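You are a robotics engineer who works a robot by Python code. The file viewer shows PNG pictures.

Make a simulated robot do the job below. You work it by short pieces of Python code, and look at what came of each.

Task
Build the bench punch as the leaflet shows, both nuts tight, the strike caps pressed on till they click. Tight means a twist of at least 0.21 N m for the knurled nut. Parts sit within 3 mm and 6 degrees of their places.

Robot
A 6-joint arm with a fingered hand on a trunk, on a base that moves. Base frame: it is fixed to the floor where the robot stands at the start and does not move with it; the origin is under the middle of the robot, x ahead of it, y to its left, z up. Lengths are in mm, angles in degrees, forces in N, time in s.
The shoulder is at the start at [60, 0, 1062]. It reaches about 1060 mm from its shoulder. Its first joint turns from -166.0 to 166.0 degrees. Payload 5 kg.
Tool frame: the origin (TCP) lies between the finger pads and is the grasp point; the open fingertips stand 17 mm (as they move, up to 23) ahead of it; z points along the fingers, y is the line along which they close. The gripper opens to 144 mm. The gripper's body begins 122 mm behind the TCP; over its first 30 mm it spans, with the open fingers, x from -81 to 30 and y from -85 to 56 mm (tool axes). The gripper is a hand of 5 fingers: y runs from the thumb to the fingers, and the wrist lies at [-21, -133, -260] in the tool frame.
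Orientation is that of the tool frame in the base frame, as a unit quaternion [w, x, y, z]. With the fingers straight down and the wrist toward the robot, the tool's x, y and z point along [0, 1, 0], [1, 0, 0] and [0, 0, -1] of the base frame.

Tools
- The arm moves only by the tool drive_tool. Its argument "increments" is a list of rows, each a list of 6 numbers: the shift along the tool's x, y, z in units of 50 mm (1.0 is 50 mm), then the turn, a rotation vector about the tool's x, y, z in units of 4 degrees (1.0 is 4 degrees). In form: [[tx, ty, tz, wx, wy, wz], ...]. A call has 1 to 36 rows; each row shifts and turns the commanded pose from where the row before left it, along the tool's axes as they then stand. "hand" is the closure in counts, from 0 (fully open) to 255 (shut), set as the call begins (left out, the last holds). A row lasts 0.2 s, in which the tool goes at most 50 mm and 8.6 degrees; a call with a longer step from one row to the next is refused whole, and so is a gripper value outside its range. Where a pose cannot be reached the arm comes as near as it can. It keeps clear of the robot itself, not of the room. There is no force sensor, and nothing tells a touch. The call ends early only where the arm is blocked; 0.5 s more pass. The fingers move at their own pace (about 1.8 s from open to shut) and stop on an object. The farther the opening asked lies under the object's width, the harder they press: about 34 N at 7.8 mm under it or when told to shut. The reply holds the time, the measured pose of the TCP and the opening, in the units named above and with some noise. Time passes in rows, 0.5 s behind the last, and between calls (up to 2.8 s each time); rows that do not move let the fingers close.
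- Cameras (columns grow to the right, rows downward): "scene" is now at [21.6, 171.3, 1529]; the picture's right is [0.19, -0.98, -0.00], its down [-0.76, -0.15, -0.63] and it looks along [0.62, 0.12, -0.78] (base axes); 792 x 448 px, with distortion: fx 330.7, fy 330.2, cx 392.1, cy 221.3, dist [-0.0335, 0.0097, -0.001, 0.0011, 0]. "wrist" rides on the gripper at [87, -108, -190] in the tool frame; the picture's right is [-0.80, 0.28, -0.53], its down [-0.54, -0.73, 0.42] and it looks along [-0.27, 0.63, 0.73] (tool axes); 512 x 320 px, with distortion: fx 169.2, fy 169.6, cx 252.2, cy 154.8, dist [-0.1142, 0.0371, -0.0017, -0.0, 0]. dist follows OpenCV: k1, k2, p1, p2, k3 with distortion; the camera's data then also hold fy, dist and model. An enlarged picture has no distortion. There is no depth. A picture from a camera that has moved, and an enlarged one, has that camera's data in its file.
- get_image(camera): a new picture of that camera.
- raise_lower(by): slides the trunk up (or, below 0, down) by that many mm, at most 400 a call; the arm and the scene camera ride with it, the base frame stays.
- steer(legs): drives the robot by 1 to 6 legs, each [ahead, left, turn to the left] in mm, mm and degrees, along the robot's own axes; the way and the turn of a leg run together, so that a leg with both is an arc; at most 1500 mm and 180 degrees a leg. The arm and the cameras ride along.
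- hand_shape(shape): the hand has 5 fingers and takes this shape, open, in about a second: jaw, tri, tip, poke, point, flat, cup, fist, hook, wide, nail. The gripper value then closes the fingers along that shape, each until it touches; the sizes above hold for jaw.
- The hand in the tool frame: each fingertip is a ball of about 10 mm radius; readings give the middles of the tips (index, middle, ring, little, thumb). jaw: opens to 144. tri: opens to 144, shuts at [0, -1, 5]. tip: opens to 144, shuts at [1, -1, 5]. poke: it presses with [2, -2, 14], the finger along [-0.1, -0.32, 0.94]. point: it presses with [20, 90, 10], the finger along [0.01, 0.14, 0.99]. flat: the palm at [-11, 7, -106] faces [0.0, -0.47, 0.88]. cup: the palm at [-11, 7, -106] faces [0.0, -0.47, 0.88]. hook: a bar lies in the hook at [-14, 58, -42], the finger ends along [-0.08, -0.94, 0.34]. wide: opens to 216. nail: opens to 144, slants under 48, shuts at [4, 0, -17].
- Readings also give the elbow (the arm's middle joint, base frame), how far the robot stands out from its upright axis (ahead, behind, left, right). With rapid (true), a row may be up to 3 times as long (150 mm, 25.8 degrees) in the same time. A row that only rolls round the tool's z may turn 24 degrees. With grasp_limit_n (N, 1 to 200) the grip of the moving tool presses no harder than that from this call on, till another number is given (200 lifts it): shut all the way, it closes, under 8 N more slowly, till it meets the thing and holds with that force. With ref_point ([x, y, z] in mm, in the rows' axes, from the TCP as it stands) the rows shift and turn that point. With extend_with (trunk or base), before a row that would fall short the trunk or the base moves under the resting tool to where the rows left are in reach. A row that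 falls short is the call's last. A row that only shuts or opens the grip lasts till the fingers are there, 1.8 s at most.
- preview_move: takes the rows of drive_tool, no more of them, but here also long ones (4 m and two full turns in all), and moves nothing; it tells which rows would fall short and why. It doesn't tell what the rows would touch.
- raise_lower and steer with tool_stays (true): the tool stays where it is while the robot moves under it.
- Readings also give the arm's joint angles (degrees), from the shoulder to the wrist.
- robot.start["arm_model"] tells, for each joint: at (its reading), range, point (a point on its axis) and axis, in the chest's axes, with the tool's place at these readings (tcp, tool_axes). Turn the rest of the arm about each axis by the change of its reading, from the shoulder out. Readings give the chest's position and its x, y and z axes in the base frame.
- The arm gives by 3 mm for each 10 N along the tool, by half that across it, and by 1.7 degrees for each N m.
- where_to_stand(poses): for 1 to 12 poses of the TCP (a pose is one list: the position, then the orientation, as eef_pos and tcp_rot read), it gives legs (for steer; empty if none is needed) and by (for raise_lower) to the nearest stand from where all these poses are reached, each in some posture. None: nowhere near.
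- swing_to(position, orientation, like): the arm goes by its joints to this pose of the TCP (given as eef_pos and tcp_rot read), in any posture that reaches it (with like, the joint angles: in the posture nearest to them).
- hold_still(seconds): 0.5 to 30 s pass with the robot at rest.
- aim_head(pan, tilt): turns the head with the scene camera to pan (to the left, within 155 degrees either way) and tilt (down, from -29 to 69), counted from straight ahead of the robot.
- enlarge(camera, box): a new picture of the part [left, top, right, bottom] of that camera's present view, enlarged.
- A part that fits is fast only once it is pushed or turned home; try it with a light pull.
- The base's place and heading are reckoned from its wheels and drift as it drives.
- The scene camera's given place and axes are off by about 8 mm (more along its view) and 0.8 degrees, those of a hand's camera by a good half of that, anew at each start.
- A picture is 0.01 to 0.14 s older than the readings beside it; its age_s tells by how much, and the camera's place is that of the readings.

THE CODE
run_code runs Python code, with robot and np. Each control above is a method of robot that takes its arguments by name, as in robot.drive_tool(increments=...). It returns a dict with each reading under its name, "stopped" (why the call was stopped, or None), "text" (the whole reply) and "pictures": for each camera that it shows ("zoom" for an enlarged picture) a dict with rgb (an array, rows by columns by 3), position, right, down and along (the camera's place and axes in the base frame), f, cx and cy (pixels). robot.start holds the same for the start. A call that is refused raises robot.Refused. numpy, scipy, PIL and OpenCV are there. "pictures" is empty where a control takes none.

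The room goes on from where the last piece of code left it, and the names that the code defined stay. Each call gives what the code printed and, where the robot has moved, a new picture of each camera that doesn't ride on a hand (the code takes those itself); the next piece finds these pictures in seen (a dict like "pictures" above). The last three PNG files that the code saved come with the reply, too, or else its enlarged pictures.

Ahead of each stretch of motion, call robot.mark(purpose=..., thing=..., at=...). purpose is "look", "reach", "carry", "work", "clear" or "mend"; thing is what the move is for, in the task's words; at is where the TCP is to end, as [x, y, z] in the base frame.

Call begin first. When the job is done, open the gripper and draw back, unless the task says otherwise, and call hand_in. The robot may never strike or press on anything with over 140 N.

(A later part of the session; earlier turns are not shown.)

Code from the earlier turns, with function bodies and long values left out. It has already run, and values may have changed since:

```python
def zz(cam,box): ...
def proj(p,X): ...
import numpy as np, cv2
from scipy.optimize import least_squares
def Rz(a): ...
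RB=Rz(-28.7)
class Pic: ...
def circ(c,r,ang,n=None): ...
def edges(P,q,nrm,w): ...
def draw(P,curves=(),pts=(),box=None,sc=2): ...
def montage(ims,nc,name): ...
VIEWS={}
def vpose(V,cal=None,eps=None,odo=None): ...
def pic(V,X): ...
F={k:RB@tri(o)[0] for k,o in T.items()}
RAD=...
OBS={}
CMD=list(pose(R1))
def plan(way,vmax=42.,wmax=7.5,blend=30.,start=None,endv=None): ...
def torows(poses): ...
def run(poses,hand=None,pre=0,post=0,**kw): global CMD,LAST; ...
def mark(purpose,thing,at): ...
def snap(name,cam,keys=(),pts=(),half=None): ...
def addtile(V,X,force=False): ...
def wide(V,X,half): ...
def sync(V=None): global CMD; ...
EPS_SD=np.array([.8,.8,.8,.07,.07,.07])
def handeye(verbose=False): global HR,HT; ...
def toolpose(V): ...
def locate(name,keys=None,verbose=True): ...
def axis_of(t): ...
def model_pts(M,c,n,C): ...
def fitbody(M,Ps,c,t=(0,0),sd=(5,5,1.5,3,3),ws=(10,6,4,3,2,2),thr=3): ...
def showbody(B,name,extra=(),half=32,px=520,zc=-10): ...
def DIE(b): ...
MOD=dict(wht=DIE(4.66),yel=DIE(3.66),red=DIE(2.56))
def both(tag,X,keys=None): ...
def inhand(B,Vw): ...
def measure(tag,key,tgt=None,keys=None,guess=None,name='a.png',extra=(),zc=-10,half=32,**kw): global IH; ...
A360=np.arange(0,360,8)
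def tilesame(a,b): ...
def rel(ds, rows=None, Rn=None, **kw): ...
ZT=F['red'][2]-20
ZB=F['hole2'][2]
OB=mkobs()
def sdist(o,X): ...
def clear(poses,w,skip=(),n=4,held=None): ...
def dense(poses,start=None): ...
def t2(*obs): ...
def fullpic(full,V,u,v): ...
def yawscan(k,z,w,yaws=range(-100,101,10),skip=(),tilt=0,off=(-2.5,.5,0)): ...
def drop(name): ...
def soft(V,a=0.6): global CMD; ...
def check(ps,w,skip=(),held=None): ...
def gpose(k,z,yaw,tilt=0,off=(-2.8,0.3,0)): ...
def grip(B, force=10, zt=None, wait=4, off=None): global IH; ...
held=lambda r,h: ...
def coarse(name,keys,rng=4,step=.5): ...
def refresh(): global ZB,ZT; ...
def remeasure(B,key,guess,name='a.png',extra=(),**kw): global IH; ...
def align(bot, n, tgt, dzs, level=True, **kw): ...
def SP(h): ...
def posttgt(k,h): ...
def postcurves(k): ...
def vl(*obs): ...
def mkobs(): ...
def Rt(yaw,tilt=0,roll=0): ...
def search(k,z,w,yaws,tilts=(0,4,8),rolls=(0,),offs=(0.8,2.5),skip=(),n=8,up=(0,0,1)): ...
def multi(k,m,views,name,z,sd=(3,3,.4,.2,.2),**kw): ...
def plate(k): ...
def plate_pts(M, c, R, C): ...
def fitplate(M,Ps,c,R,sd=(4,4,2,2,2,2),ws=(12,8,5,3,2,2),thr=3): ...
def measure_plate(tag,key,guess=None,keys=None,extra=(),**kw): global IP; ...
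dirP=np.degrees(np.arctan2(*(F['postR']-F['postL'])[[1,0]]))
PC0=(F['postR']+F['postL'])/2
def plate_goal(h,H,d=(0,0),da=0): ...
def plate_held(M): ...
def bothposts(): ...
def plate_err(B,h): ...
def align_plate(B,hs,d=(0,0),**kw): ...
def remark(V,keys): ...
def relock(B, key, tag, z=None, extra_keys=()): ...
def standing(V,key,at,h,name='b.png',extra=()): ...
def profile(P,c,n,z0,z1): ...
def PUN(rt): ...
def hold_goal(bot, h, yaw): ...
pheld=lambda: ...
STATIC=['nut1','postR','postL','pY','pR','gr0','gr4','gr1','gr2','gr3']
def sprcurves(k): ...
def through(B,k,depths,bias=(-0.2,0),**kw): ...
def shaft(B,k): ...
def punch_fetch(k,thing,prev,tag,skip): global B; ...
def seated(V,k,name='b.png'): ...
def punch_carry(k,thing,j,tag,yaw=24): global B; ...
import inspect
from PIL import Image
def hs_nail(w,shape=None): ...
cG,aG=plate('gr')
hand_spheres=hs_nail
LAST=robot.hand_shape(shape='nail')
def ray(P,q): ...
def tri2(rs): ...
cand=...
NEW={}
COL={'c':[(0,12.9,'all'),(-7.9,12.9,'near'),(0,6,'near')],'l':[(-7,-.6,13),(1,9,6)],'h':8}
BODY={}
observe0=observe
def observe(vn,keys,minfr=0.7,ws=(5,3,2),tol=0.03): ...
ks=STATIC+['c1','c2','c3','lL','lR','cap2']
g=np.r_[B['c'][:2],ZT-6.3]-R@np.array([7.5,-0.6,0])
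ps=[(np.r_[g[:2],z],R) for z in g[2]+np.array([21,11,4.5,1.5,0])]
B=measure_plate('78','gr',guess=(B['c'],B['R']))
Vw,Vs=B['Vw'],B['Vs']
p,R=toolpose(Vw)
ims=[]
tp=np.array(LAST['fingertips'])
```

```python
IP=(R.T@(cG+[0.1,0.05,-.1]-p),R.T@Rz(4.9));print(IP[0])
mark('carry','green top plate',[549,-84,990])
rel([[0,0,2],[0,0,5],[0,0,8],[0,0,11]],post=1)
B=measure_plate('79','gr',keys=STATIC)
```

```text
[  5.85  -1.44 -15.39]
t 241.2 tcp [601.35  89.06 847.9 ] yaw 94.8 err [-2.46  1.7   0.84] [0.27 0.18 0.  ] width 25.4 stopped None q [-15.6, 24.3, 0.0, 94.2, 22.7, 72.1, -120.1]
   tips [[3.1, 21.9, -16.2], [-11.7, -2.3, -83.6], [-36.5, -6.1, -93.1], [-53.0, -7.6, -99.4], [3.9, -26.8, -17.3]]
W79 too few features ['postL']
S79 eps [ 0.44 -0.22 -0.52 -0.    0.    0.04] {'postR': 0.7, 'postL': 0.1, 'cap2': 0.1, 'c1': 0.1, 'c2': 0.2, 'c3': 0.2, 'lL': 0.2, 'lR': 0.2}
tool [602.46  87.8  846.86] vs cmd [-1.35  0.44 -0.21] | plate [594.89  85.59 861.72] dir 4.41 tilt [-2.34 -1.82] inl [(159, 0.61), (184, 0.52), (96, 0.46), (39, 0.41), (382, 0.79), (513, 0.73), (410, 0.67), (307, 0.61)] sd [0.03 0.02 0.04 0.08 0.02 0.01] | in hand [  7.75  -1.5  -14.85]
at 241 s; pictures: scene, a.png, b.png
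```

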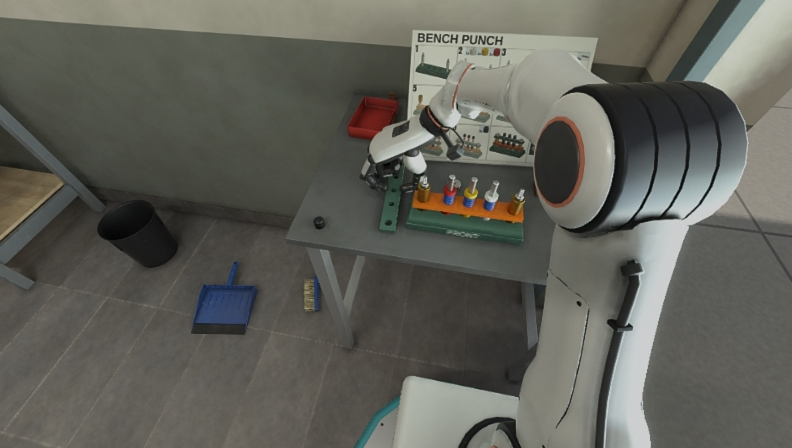

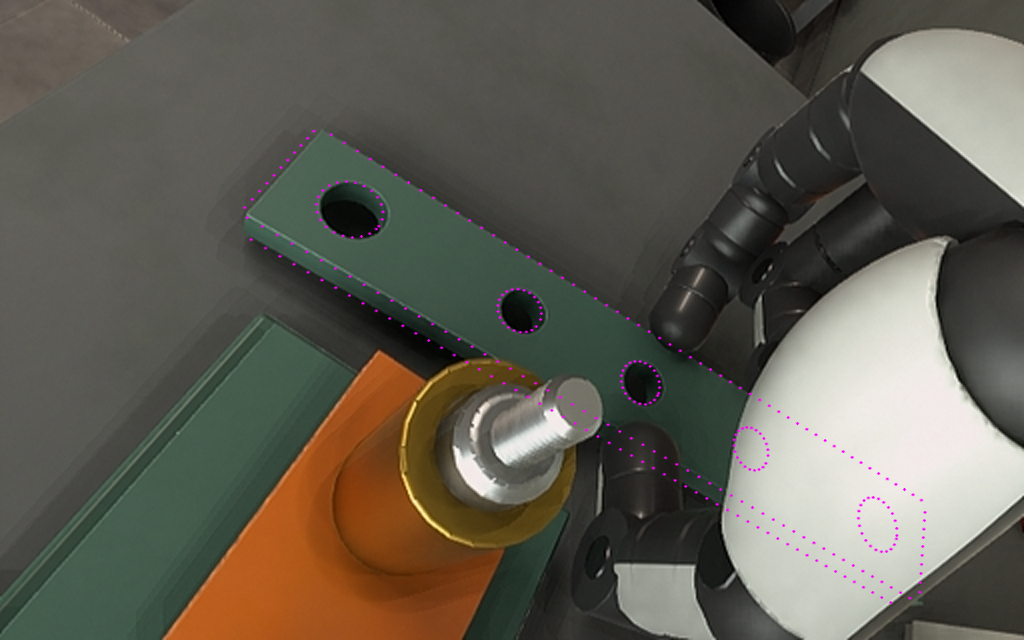

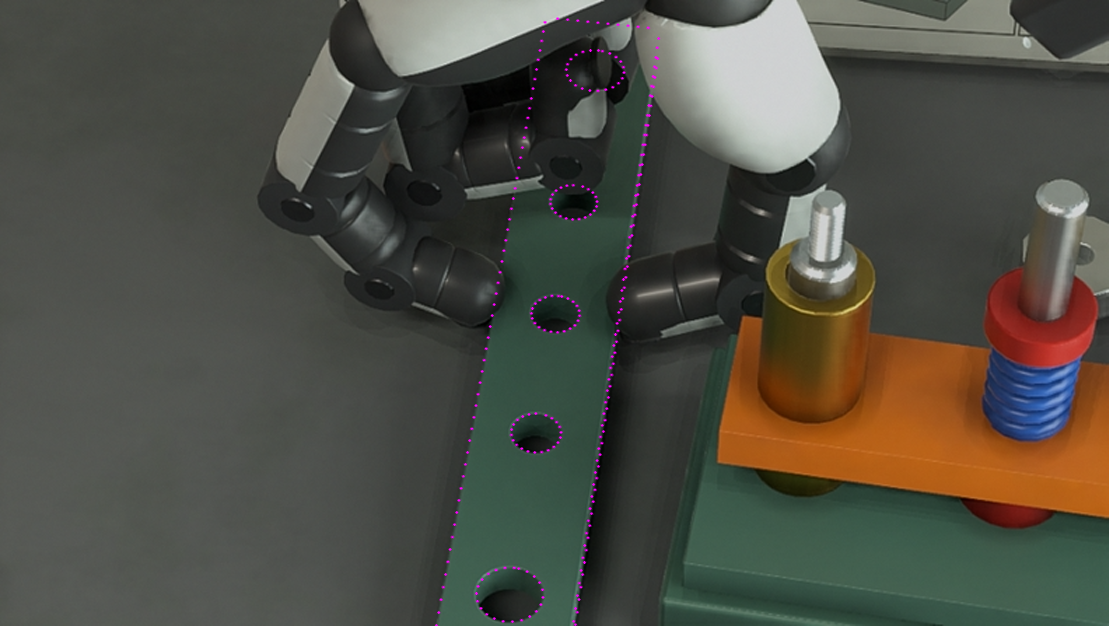

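```python
def addtile(V,X,force=False):
    cam=V['kind'];full=V['full'];H,W=full['rgb'].shape[:2];C,R=vpose(V);C0,R0=V['pose']
    Y=(np.array(X,float)-C)@R
    if Y[2]<50 or np.hypot(Y[0],Y[1])/Y[2]>2.2: return
    if V['tiles'] and not force:
        P=pic(V,X)
        if P.margin>22*P.f/np.linalg.norm(Y): return
    q=proj(full,RB.T@(C0+R0@Y))[0]
    if not(5<q[0]<W-5 and 5<q[1]<H-5): return
    s=1 if cam=='scene' or force else max(1,min(2.5,200/Y[2]))
    w,h=s*W/12,s*H/12
    x=np.clip(q[0],w,W-w);y=np.clip(q[1],h,H-h)
    V['tiles'].append(zz(cam,[int(round(x-w)),int(round(y-h)),int(round(x+w)),int(round(y+h))]))
B=measure_plate('80','gr',keys=STATIC)
for k in STATIC:
    P=pic(B['Vw'],F[k]);print(k,round(P.margin),end='; ')
    if k in BODY and P.margin>15: print(fitbody(BODY[k],[P],F[k],sd=(3,3,.001,.001,.001),ws=(8,5,3,2))['inl'])
Image.fromarray(B['Vw']['full']['rgb']).resize((1024,640)).save('c.png')
```

```text
W80 eps [-0.35  0.22 -0.66 -0.05 -0.07  0.04] {'postL': 0.3, 'c1': 4.6, 'lL': 0.3}
S80 eps [ 0.27  0.05 -0.55 -0.02 -0.01  0.03] {'nut1': 0.2, 'postR': 0.9, 'postL': 0.1, 'cap2': 0.1, 'c1': 0.4, 'c2': 0.0, 'c3': 0.0, 'lL': 0.2, 'lR': 0.0}
tool [602.25  87.92 846.2 ] vs cmd [-1.56  0.56 -0.87] | plate [595.55  85.8  861.04] dir 4.35 tilt [-2.52 -1.52] inl [(211, 0.49), (211, 0.55), (110, 0.46), (36, 0.31), (369, 0.78), (503, 0.75), (413, 0.62), (301, 0.56)] sd [0.03 0.02 0.03 0.08 0.02 0.01] | in hand [  6.87  -1.49 -14.84]
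nut1 -39; postR -1473; postL 153; cap2 153; c1 48; [0.65]
c2 -446; c3 -2776; lL 143; [0.62]
lR -2798;
at 241 s; pictures: a.png, b.png, c.png
```

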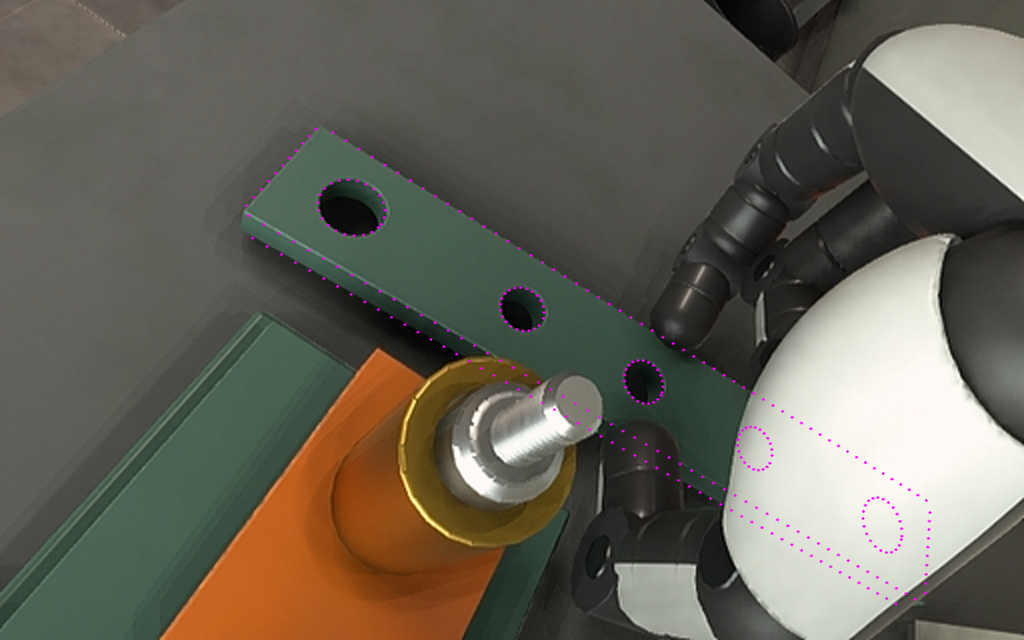

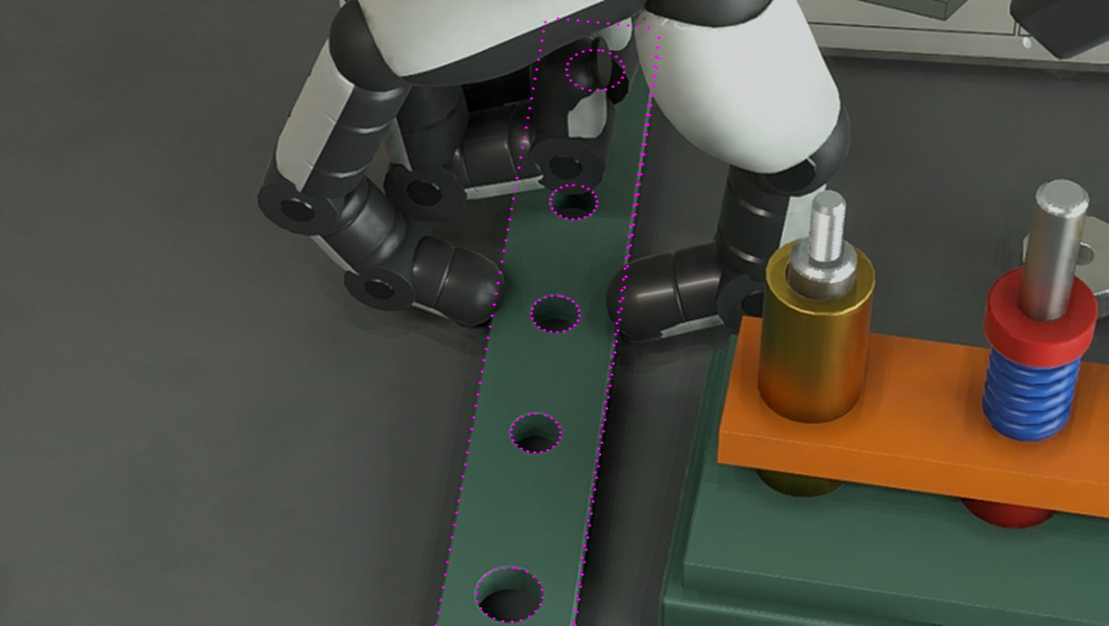

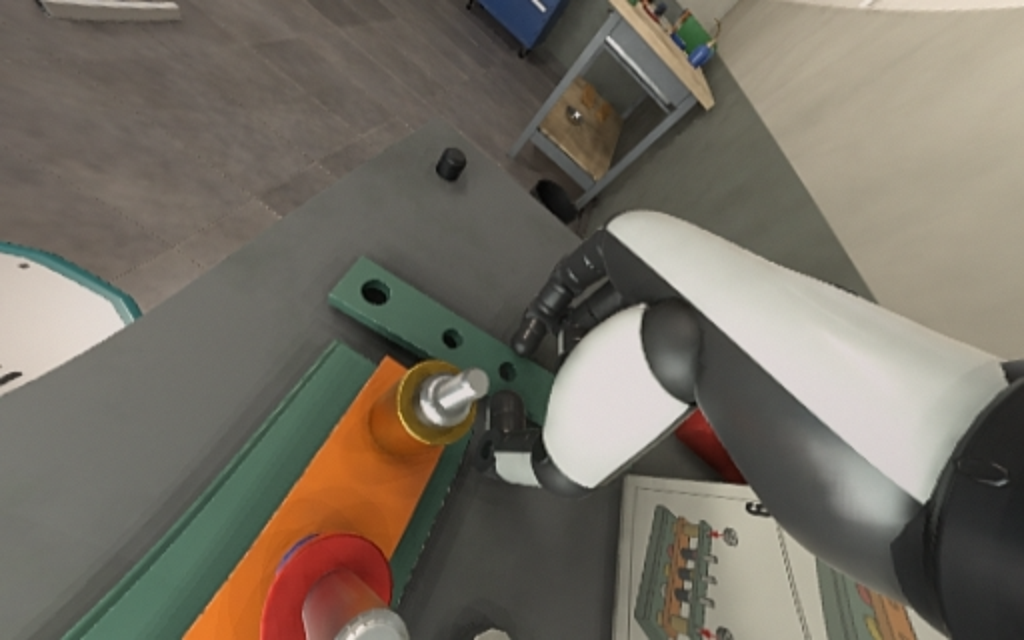

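```python
OBgr=OB.pop('gr')
g,R=plate_goal(101+10,10);p,R0=CMD;print(g)
Rl=Rz(4.4)@IP[1].T
ps=plan([(np.r_[p[:2]+[2,4],930],Rl),(np.r_[p[:2]+[0,4],1000],Rl),(np.r_[g[:2],1000],R),(g,R)],blend=25,vmax=28,wmax=6.5)
print(len(ps),clear(dense(ps),28,held=plate_held(MOD['gr']),n=6),robot.preview_move(increments=torows(ps))['text'].split('\n')[0])
print(clear(dense(ps[4:-3],start=ps[3]),28,held=plate_held(MOD['gr']),n=6))
```

```text
[549.68 -90.01 978.09]
22 [('base', 5.6), ('P3', 9.0), ('P2', 9.0), ('P1', 9.0), ('leaf', 20.3), ('postRs', 21.0)] every row is in reach
[('P3', 30.5), ('P1', 30.5), ('P2', 30.5), ('postRs', 42.5), ('postLs', 42.6), ('lL', 48.8)]
at 241 s; pictures: scene
```

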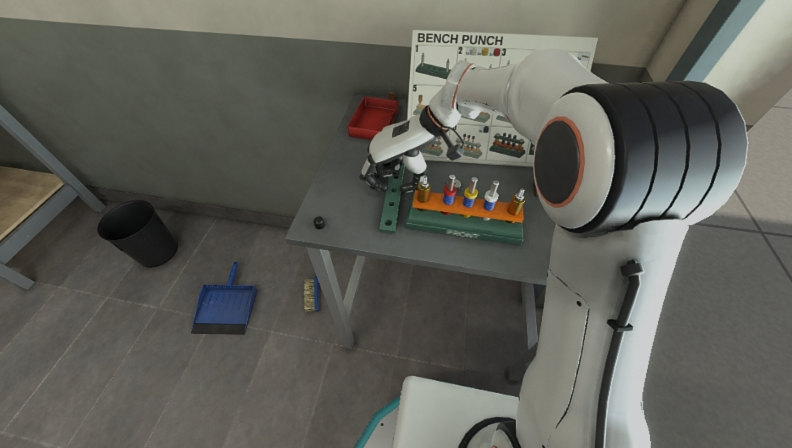

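```python
mark('carry','green top plate',g);run(ps,post=2)
def tops(): return [np.vstack([circ(F['T'+k],6,A360[::2]) for k in '123']+[circ(F[k],4,A360[::2]) for k in ('postL','postR')])]
for k,d in zip('123',((-0.13,0.62),(0.79,-0.28),(-0.32,0.49))): F['T'+k]=F['o'+k]+[d[0],d[1],72.7]
B=measure_plate('81','gr',extra=tops());plate_err(B,101)
def shank_err(B):
    for k,x in zip('123',(-42,0,42)): print('hole',k,'- shank top',B['c']+B['R']@np.array([x,0,-10])-F['T'+k])
shank_err(B)
```

```text
t 246.8 tcp [547.68 -88.71 975.2 ] yaw 1.0 err [-2.    1.3  -2.89] [ 0.22  0.12 -0.02] width 24.2 stopped None q [-12.0, -18.0, 0.0, 123.7, -18.6, 45.2, 4.4]
   tips [[4.8, 22.2, -14.8], [-11.7, -2.3, -83.6], [-36.5, -6.1, -93.1], [-53.0, -7.6, -99.4], [0.8, -26.4, -18.1]]
W81 eps [ 1.27 -0.59 -0.79 -0.08  0.01 -0.06] {'nut1': 0.4, 'c2': 0.2}
S81 eps [ 0.22  0.13 -0.32 -0.02 -0.01  0.02] {'postR': 0.9, 'cap2': 0.1, 'c1': 0.1, 'c2': 0.0, 'c3': 0.1, 'lL': 0.0, 'lR': 0.1}
tool [547.77 -89.12 977.36] vs cmd [-1.92  0.89 -0.73] | plate [545.98 -83.03 993.25] dir -89.94 tilt [-5.21  0.5 ] inl [(25, 0.48), (90, 0.36), (96, 0.47), (22, 0.55), (188, 0.36), (215, 0.35), (206, 0.38), (164, 0.43)] sd [0.06 0.03 0.07 0.07 0.12 0.06] | in hand [  6.88  -1.99 -15.54]
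left hole - post [-0.45  0.75  9.19]  right hole - post [-2.48  0.76 10.86]
hole 1 - shank top [-1.15  0.06  9.86]
hole 2 - shank top [-2.41  1.03 10.27]
hole 3 - shank top [-1.81  0.25 10.68]
at 247 s; pictures: scene, a.png, b.png
```

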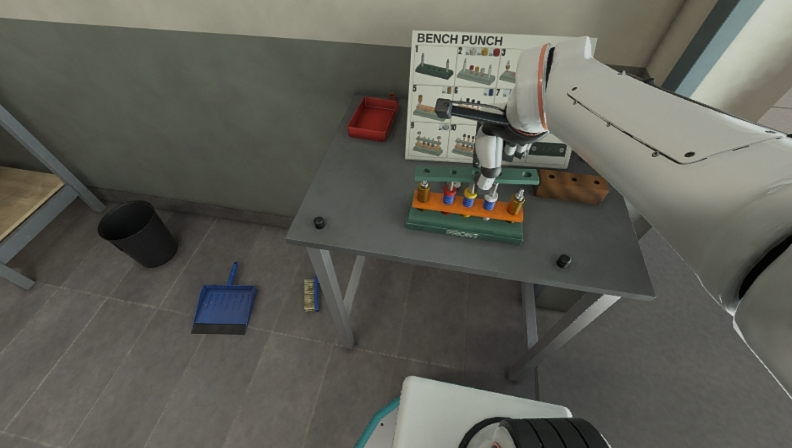

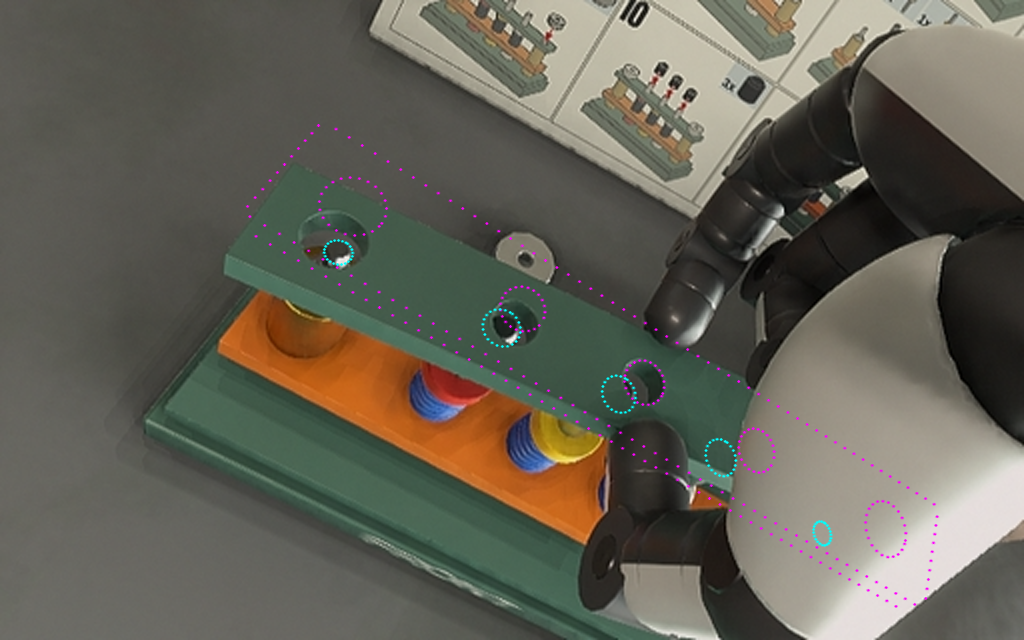

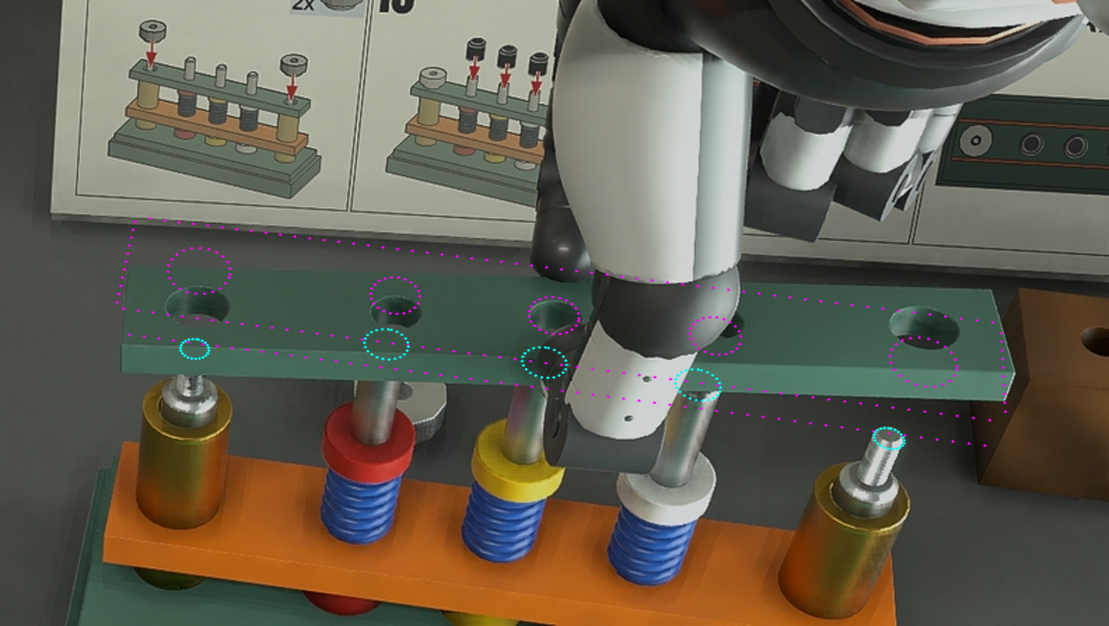

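```python
Vw,Vs=B['Vw'],B['Vs'];c=B['c']
Pw=wide(Vw,B['c']+B['R'][:,0]*-40,85);Psn=wide(Vs,B['c'],85)
Xs=[]
for qw,qs in (((334,238),(197,305)),((515,321),(395,313)),((643,383),(553,317))):
    X,e=tri2([ray(Pw,np.array(qw)/2),ray(Psn,np.array(qs)/1.4)]);print(X,e);Xs.append(X)
ax=(Xs[2]-Xs[0]);ax/=np.linalg.norm(ax);ay=np.cross([0,0,1.],ax);ay/=np.linalg.norm(ay);Rg=np.stack([ax,ay,np.cross(ax,ay)],1)
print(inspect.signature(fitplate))
B=measure_plate('82','gr',guess=(Xs[2],Rg),extra=tops());plate_err(B,101);shank_err(B);print(IP)
```

```text
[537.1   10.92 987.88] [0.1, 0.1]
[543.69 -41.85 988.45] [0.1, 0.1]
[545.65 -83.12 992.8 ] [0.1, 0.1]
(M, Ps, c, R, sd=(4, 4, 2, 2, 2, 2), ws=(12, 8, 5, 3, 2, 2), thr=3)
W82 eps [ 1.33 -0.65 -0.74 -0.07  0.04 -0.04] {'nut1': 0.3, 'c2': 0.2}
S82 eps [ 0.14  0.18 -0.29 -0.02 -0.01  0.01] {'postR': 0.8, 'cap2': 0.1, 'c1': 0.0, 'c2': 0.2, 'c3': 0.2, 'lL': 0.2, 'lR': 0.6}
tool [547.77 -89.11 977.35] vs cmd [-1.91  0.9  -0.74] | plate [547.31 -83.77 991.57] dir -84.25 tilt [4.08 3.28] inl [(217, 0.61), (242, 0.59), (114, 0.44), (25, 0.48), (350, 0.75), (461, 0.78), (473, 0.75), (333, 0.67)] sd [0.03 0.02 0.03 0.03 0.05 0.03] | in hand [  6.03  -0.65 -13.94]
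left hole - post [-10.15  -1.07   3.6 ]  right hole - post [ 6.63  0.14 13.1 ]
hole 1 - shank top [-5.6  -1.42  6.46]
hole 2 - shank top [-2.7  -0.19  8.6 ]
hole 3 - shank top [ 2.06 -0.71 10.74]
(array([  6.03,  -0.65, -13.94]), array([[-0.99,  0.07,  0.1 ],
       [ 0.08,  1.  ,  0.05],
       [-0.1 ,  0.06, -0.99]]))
at 247 s; pictures: a.png, b.png
```

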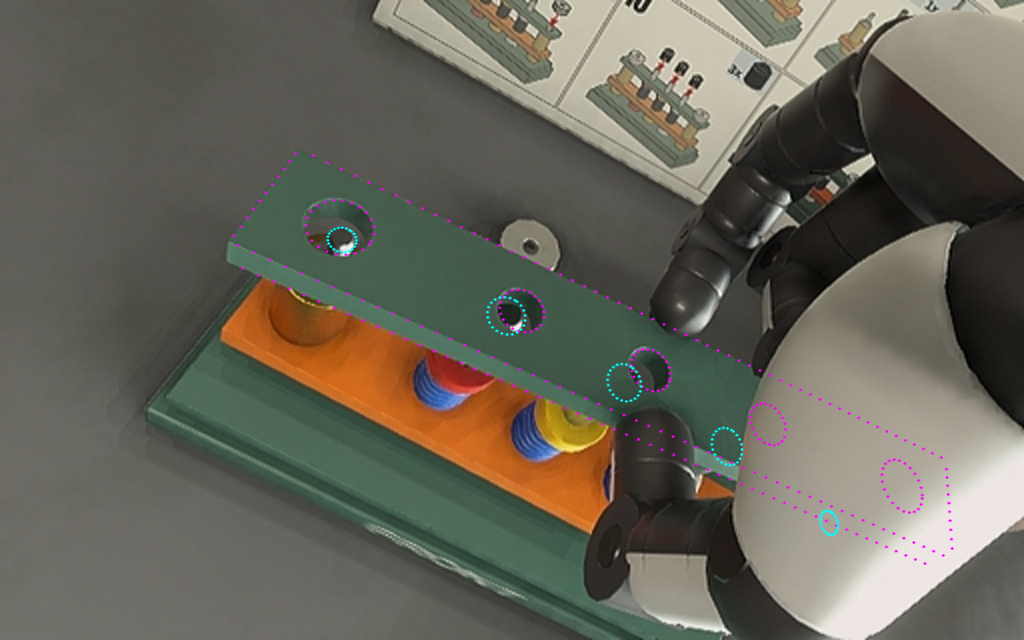

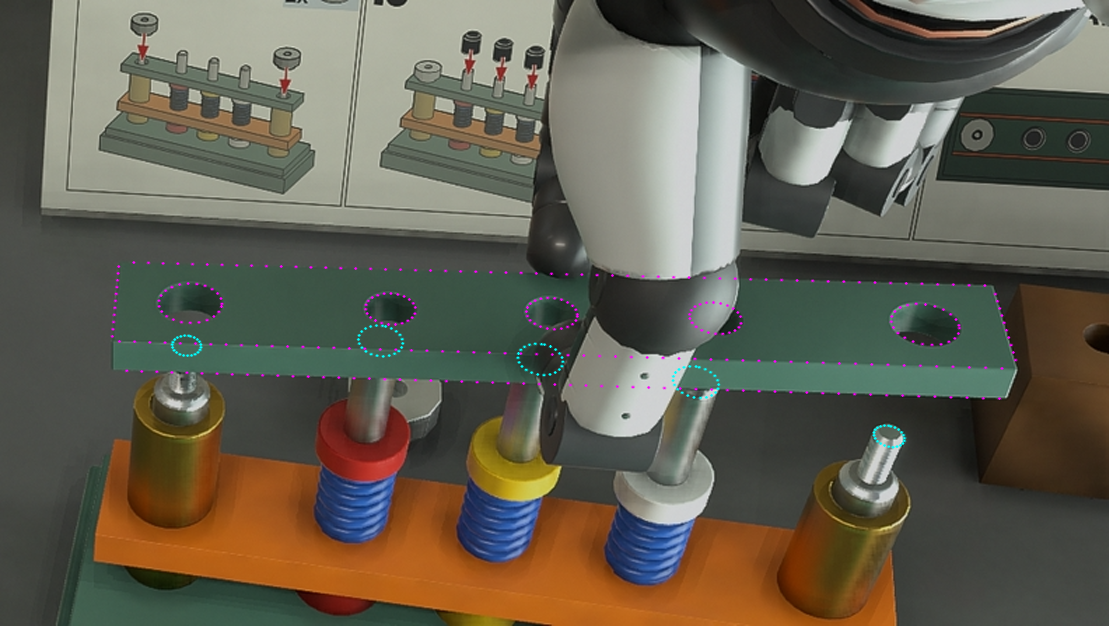

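```python
print(MOD['or'],EPS_SD)
dO=F['o3']-F['o1'];RO=Rz(np.degrees(np.arctan2(dO[1],dO[0])));cO=(F['o1']+F['o2']+F['o3'])/3
def hidden(X,C,boxes,S):
    h=np.zeros(len(X),bool);D=C-X;L=np.linalg.norm(D,axis=1);D=D/L[:,None]
    for c,hs,Rb in boxes:
        o=(X-c)@Rb;d=D@Rb;d[np.abs(d)<1e-9]=1e-9;t1=(-hs-o)/d;t2=(hs-o)/d
        tn=np.minimum(t1,t2).max(1);tf=np.maximum(t1,t2).min(1);h|=(tn<tf)&(tf>3)&(tn>1)
    for s in S:
        w=s[:3]-X;t=(w*D).sum(1);h|=(t>0)&(t<L-45)&(np.linalg.norm(w-t[:,None]*D,axis=1)<s[3]+1)
    return h
def lm_groups(C,keys):
    G=[]
    for k in keys:
        if k in BODY: G.append((F[k],)+tuple(model_pts(BODY[k],F[k],np.array([0,0,1.]),C)))
        elif k in RAD: G.append((F[k],)+tuple(model_pts({'c':[(0,RAD[k],'all')],'l':[]},F[k],np.array([0,0,1.]),C)))
    X,T=plate_pts(MOD['or'],cO,RO,C)[:2];Y=(X-cO)@RO
    m=((np.abs(Y[:,1])>12)&((C-cO)@RO[:,1]*Y[:,1]>0))|(np.abs(Y[:,0])>110)
    for a in np.arange(-120,120,40):
        mm=m&(Y[:,0]>=a)&(Y[:,0]<a+40)
        if mm.sum()>3: G.append((X[mm].mean(0),X[mm],T[mm]))
    return G
def locate2(name,keys=None,boxes=(),w=28,show=None,ws=(6,4,3,2)):
    V=VIEWS[name];keys=STATIC if keys is None else keys;C,_=vpose(V);p,R=CMD
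    S=hand_spheres(w)[:-3];S=np.c_[p+S[:,:3]@R.T,S[:,3]];G=[]
    for c,X,T in lm_groups(C,keys):
        ok=~hidden(X,C,boxes,S)
        if ok.sum()<6: continue
        addtile(V,X[ok].mean(0));P=pic(V,X[ok].mean(0))
        if P.margin>10: G.append((X[ok],T[ok]))
    for w_ in ws:
        C,Rc=vpose(V);D=[]
        for X,T in G:
            P=pic(V,X.mean(0));q=P.proj(X);tg=P.proj(X+.1*T)-q;tg/=np.linalg.norm(tg,axis=1)[:,None];nr=np.stack([tg[:,1],-tg[:,0]],1)
            k=P.f/np.linalg.norm(X.mean(0)-P.C)/4.3;E,g=edges(P,q,nr,max(2,round(w_*k*4)/4))
            H,W=P.rgb.shape[:2];ok=(g>3)&(q[:,0]>8)&(q[:,1]>8)&(q[:,0]<W-8)&(q[:,1]<H-8)
            D.append((X[ok],E[ok],nr[ok],Rc.T@P.R,P.f,P.cx,P.cy,max(k,1),len(X)))
        def f(e,raw=False):
            C,Rc=vpose(V,eps=e);rs=[]
            for X,E,nr,Rr,f_,cx,cy,k,n in D:
                Y=(X-C)@(Rc@Rr);rs.append(((f_*Y[:,:2]/Y[:,2:]+[cx,cy]-E)*nr).sum(1)/k)
            if raw: return rs
            r=np.concatenate(rs)/max(.35,w_/6);return np.r_[.4*np.sign(r)*np.sqrt(np.log1p(r*r)),e/EPS_SD]
        V['eps']=least_squares(f,V['eps']).x
    print(name,'eps',V['eps'],[(d[-1],round(float((np.abs(r)<.7).sum()/d[-1]),2)) for r,d in zip(f(V['eps'],True),D)])
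    return G
gbox=lambda B:[(B['c']-5*B['R'][:,2],np.array([117,19,7.]),B['R'])]
for nm in ('W82','S82'): G=locate2(nm,boxes=gbox(B))
def refit(B):
    global IP
    Ps=[Pic(t,*vpose(V)) for V in (B['Vw'],B['Vs']) for t in V['tiles'][:4]]
    B2=fitplate(MOD['gr'],Ps,B['c'],B['R'],sd=(4,4,3,3,3,3));B2.update(Vw=B['Vw'],Vs=B['Vs']);p,R=toolpose(B['Vw']);IP=(R.T@(B2['c']-p),R.T@B2['R'])
    n=B2['R'][:,2];ax=B2['R'][:,0]
    print('tool vs cmd',p-CMD[0],'| plate',B2['c'],'dir %.2f'%np.degrees(np.arctan2(ax[1],ax[0])),'tilt',np.degrees(n[:2]),'inl',B2['inl'],'| in hand',IP[0]);return B2
B=refit(B);shank_err(B)
Bs=fitplate(MOD['gr'],[Pic(t,*vpose(B['Vs'])) for t in B['Vs']['tiles'][:4]],B['c'],B['R']);print('scene only',Bs['c'],np.degrees(Bs['R'][:2,2]),Bs['inl'],Bs['sd'])
Bs=fitplate(MOD['gr'],[Pic(t,*vpose(B['Vw'])) for t in B['Vw']['tiles'][:4]],B['c'],B['R']);print('wrist only',Bs['c'],np.degrees(Bs['R'][:2,2]),Bs['inl'],Bs['sd'])
for V,nm in ((B['Vw'],'a.png'),(B['Vs'],'b.png')):
    P=wide(V,B['c']+(B['R'][:,0]*-40 if V['kind']=='wrist' else 0)-[0,0,20],85)
    Image.fromarray(draw(P,[plate_pts(MOD['gr'],B['c'],B['R'],P.C)[0][::2],np.vstack([g[1][::3] for g in lm_groups(P.C,STATIC)])],sc=2 if V['kind']=='wrist' else 1.4)).save(nm)
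```

```text
{'w': 20, 'h': 12, 'rb': 8.35, 'rs': 6.48} [0.8  0.8  0.8  0.07 0.07 0.07]
W82 eps [ 1.19 -1.01 -0.23 -0.03  0.08 -0.02] [(42, 1.0), (43, 0.37), (73, 0.52), (46, 0.76), (46, 0.65), (40, 0.53), (40, 0.5), (39, 0.18)]
S82 eps [ 0.57  0.31  0.14 -0.02  0.05 -0.01] [(33, 0.64), (72, 0.58), (72, 0.78), (166, 0.71), (155, 0.7), (152, 0.59), (230, 0.81), (249, 0.72), (61, 0.62), (40, 0.45), (40, 0.5), (40, 0.2), (40, 0.2), (61, 0.46)]
tool vs cmd [-2.16  0.71 -0.36] | plate [547.22 -83.78 991.58] dir -84.21 tilt [4.15 3.23] inl [(217, 0.72), (245, 0.68), (117, 0.51), (26, 0.54), (350, 0.75), (462, 0.78), (474, 0.73), (335, 0.68)] | in hand [  6.19  -0.49 -13.55]
hole 1 - shank top [-5.74 -1.43  6.51]
hole 2 - shank top [-2.81 -0.2   8.61]
hole 3 - shank top [ 1.98 -0.71 10.7 ]
scene only [547.98 -83.76 990.9 ] [3.91 3.47] [(351, 0.74), (463, 0.77), (475, 0.73), (335, 0.67)] [0.17 0.02 0.16 0.07 0.05 0.08]
wrist only [547.44 -83.75 991.23] [4.65 3.02] [(217, 0.78), (245, 0.72), (116, 0.59), (26, 0.5)] [0.04 0.03 0.08 0.09 0.09 0.05]
at 247 s; pictures: a.png, b.png
```

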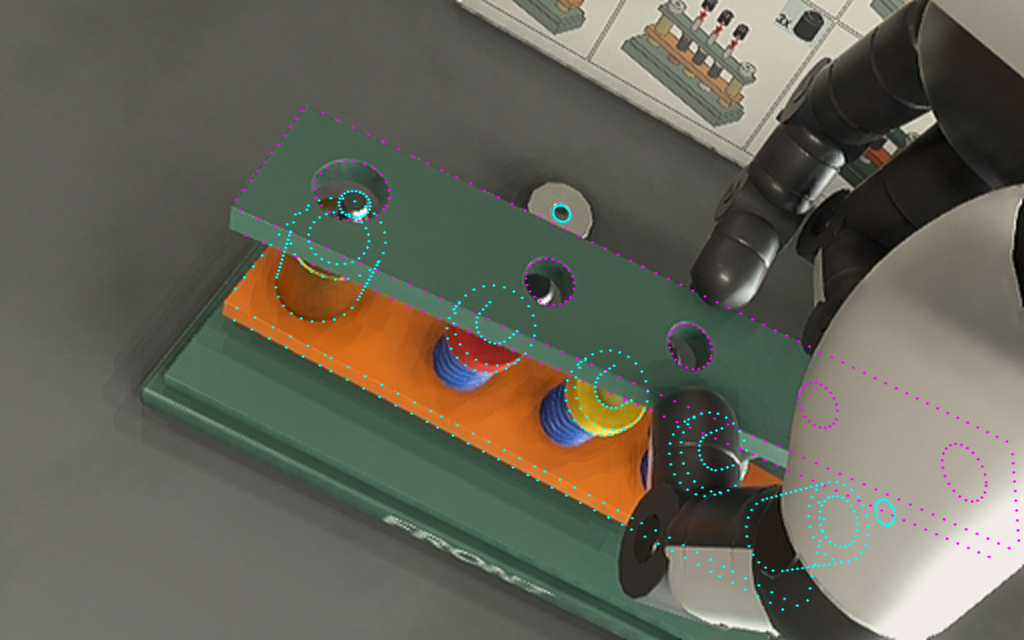

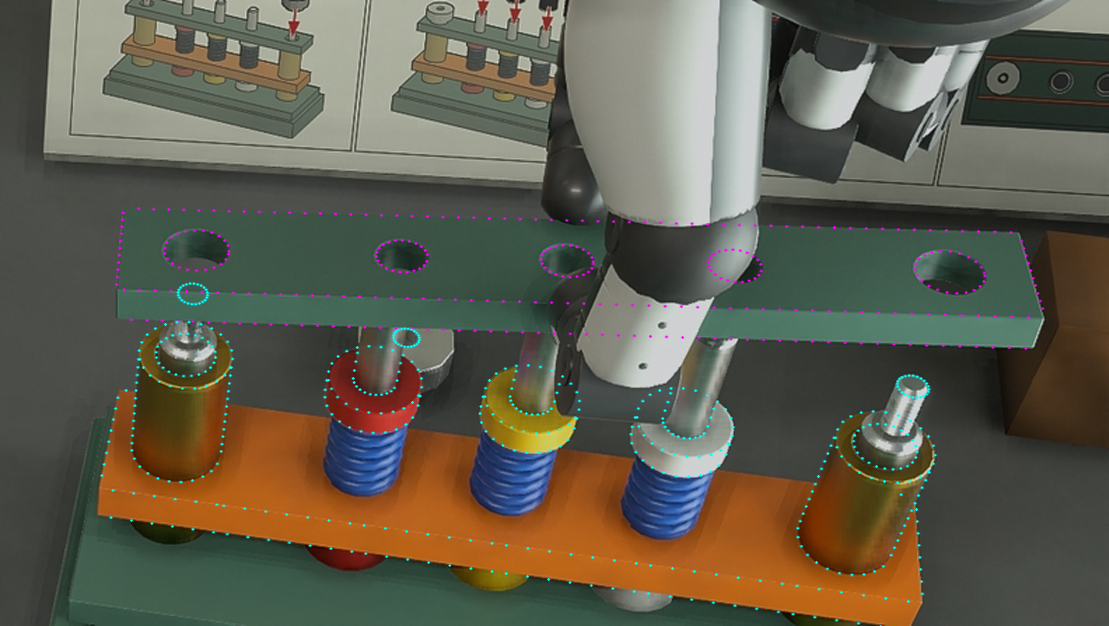

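```python
def mplate(tag):
    c,Rp=CMD[0]+CMD[1]@IP[0],CMD[1]@IP[1];Vs_=[]
    b={'c':c,'R':Rp}
    for nm,cam in (('W','wrist'),('S','scene')):
        V=snap(nm+tag,cam)
        for x in (-90,-35,35,90): addtile(V,c+Rp[:,0]*x+[0,0,-4],True)
        assert len(V['tiles'])==4
        locate2(nm+tag,boxes=gbox(b),ws=(9,6,4,3,2));Vs_.append(V)
    p,R=toolpose(Vs_[0]);b={'c':p+R@IP[0],'R':R@IP[1],'Vw':Vs_[0],'Vs':Vs_[1]}
    return refit(refit(b))
def showplate(B):
    for V,nm in ((B['Vw'],'a.png'),(B['Vs'],'b.png')):
        P=wide(V,B['c']+(B['R'][:,0]*-40 if V['kind']=='wrist' else 0)-[0,0,10],85)
        Image.fromarray(draw(P,[plate_pts(MOD['gr'],B['c'],B['R'],P.C)[0][::3]]+tops(),sc=2 if V['kind']=='wrist' else 1.4)).save(nm)
def errs(B): return np.array([B['c']+B['R']@np.array([x,0,-10])-(np.r_[PC0[:2]+[.2,.2],ZB]+Rz(dirP)@np.array([x,0,0])) for x in (-95,-42,0,42,95)])
def goal(B,h,d=(.2,.2)):
    p,R=CMD;Q=Rz(dirP)@B['R'].T;return np.r_[PC0[:2]+d,ZB+h+10]+Q@(p-B['c']),Q@R
soft(B['Vw'],0.7)
mark('carry','green top plate',goal(B,66.7)[0])
run(plan([goal(B,104.5)],vmax=4,wmax=3),post=1)
B=mplate('83');e=errs(B);print(e)
ok=min(i[1] for i in B['inl'][4:])>.55
if ok and np.abs(e[1:4,:2]).max()<1.8 and np.ptp(e[:,2])<5:
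    soft(B['Vw'],0.6)
    run([goal(B,h) for h in (103,101,99,96.5,93)],post=1)
    B=mplate('84');print(errs(B))
showplate(B)
```

```text
t 248.1 tcp [550.23 -87.6  971.4 ] yaw -3.8 err [ 0.16  1.18 -1.43] [ 0.25 -0.24  0.13] width 24.2 stopped None q [-12.6, -20.9, 0.0, 128.5, -20.7, 37.8, 16.0]
   tips [[4.8, 22.2, -14.8], [-11.7, -2.3, -83.6], [-36.5, -6.1, -93.1], [-53.0, -7.6, -99.4], [0.8, -26.4, -18.1]]
W83 eps [ 1.25  1.33  0.47 -0.02  0.12 -0.07] [(109, 0.42), (88, 0.56), (175, 0.84), (59, 0.78), (40, 0.5), (40, 0.5), (30, 0.57)]
S83 eps [ 0.76  0.35  0.05 -0.03  0.05 -0.  ] [(46, 0.7), (72, 0.78), (166, 0.74), (104, 0.85), (143, 0.64), (249, 0.77), (249, 0.79), (61, 0.56), (40, 0.42), (40, 0.47), (40, 0.25), (40, 0.33), (61, 0.44)]
tool vs cmd [ 0.72  1.34 -0.28] | plate [550.23 -82.69 985.99] dir -89.04 tilt [0.14 0.55] inl [(215, 0.77), (246, 0.73), (118, 0.65), (26, 0.69), (345, 0.82), (466, 0.79), (465, 0.78), (319, 0.74)] | in hand [  6.1   -0.15 -12.9 ]
tool vs cmd [ 0.72  1.34 -0.28] | plate [550.23 -82.69 985.99] dir -89.04 tilt [0.14 0.55] inl [(215, 0.77), (246, 0.73), (118, 0.65), (26, 0.69), (345, 0.82), (466, 0.79), (465, 0.78), (319, 0.74)] | in hand [  6.1   -0.15 -12.9 ]
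[[  1.17   0.87 102.81]
 [  1.43   0.88 103.32]
 [  1.65   0.88 103.73]
 [  1.86   0.89 104.13]
 [  2.13   0.89 104.64]]
at 248 s; pictures: scene, a.png, b.png
```

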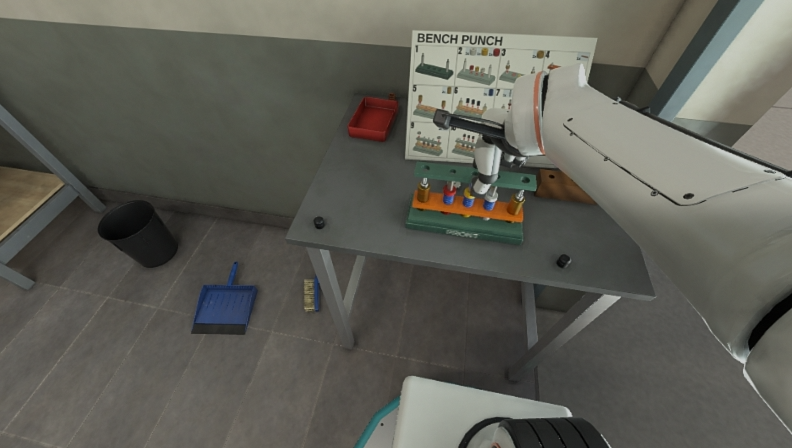

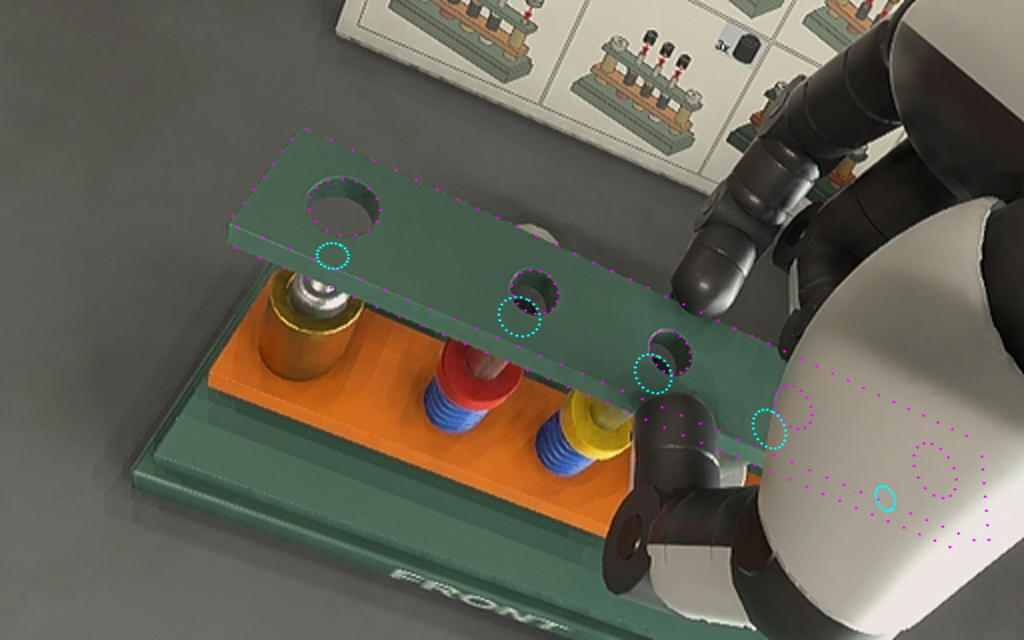

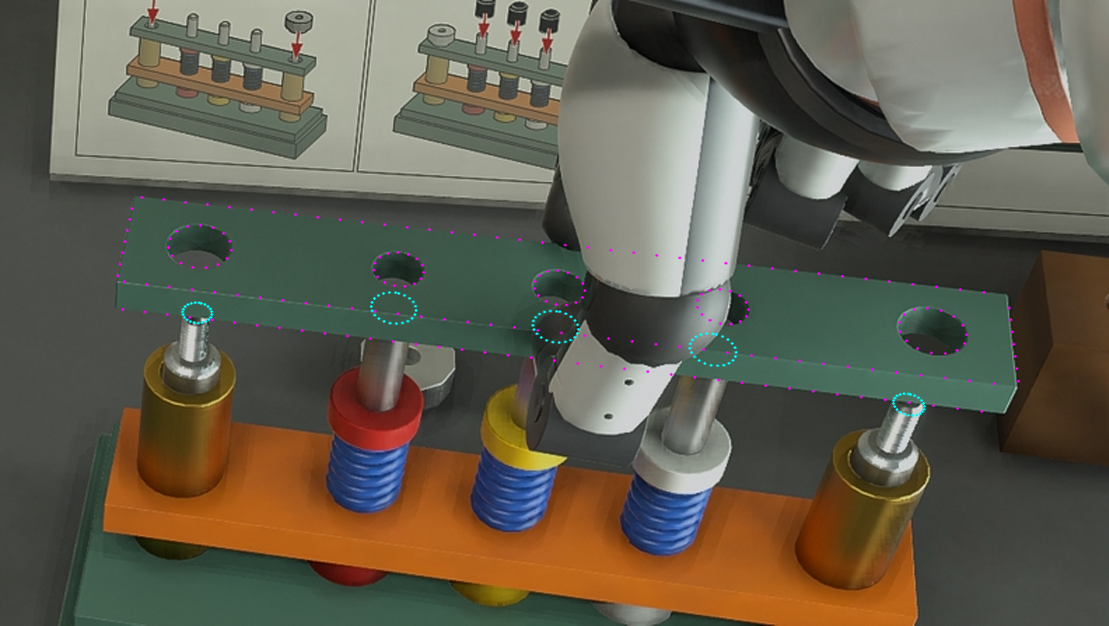

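```python
soft(B['Vw'],0.7)
run([goal(B,103),goal(B,102.3)],post=1)
B=mplate('84');e=errs(B);print(e)
ok=min(i[1] for i in B['inl'][4:])>.55
if ok and np.abs(e[1:4,:2]).max()<0.9 and np.ptp(e[:,2])<4:
    soft(B['Vw'],0.6)
    run([goal(B,h) for h in (101.3,100,98.3,96.5)],post=1)
    B=mplate('85');print(errs(B))
showplate(B)
```

```text
t 248.8 tcp [548.21 -89.   971.5 ] yaw -4.5 err [-0.7  -0.3   0.34] [ 0.16  0.2  -0.2 ] width 24.0 stopped None q [-12.4, -21.3, 0.0, 128.9, -20.4, 37.7, 16.4]
   tips [[4.8, 22.2, -14.8], [-11.7, -2.3, -83.6], [-36.5, -6.1, -93.1], [-53.0, -7.6, -99.4], [2.2, -26.3, -18.1]]
W84 eps [ 1.37  2.26  0.29  0.01  0.09 -0.03] [(97, 0.41), (72, 0.69), (161, 0.76), (58, 0.76), (40, 0.5), (40, 0.5), (28, 0.61)]
S84 eps [ 0.63  0.28 -0.05 -0.03  0.04 -0.  ] [(23, 0.65), (72, 0.78), (166, 0.75), (94, 0.79), (137, 0.65), (249, 0.77), (249, 0.76), (61, 0.52), (40, 0.38), (40, 0.35), (40, 0.1), (40, 0.25), (61, 0.41)]
tool vs cmd [-0.43  0.1  -0.2 ] | plate [547.97 -83.36 984.77] dir -91.20 tilt [0.12 0.12] inl [(211, 0.76), (243, 0.68), (123, 0.64), (30, 0.77), (349, 0.8), (463, 0.8), (468, 0.8), (328, 0.73)] | in hand [  6.73  -0.19 -13.15]
tool vs cmd [-0.43  0.1  -0.2 ] | plate [547.97 -83.36 984.77] dir -91.20 tilt [0.12 0.12] inl [(211, 0.76), (243, 0.68), (123, 0.64), (30, 0.77), (349, 0.8), (463, 0.8), (468, 0.8), (328, 0.73)] | in hand [  6.73  -0.19 -13.15]
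[[  2.49   0.28 102.29]
 [  0.76   0.29 102.41]
 [ -0.61   0.29 102.5 ]
 [ -1.98   0.3  102.6 ]
 [ -3.72   0.31 102.71]]
at 249 s; pictures: scene, a.png, b.png
```

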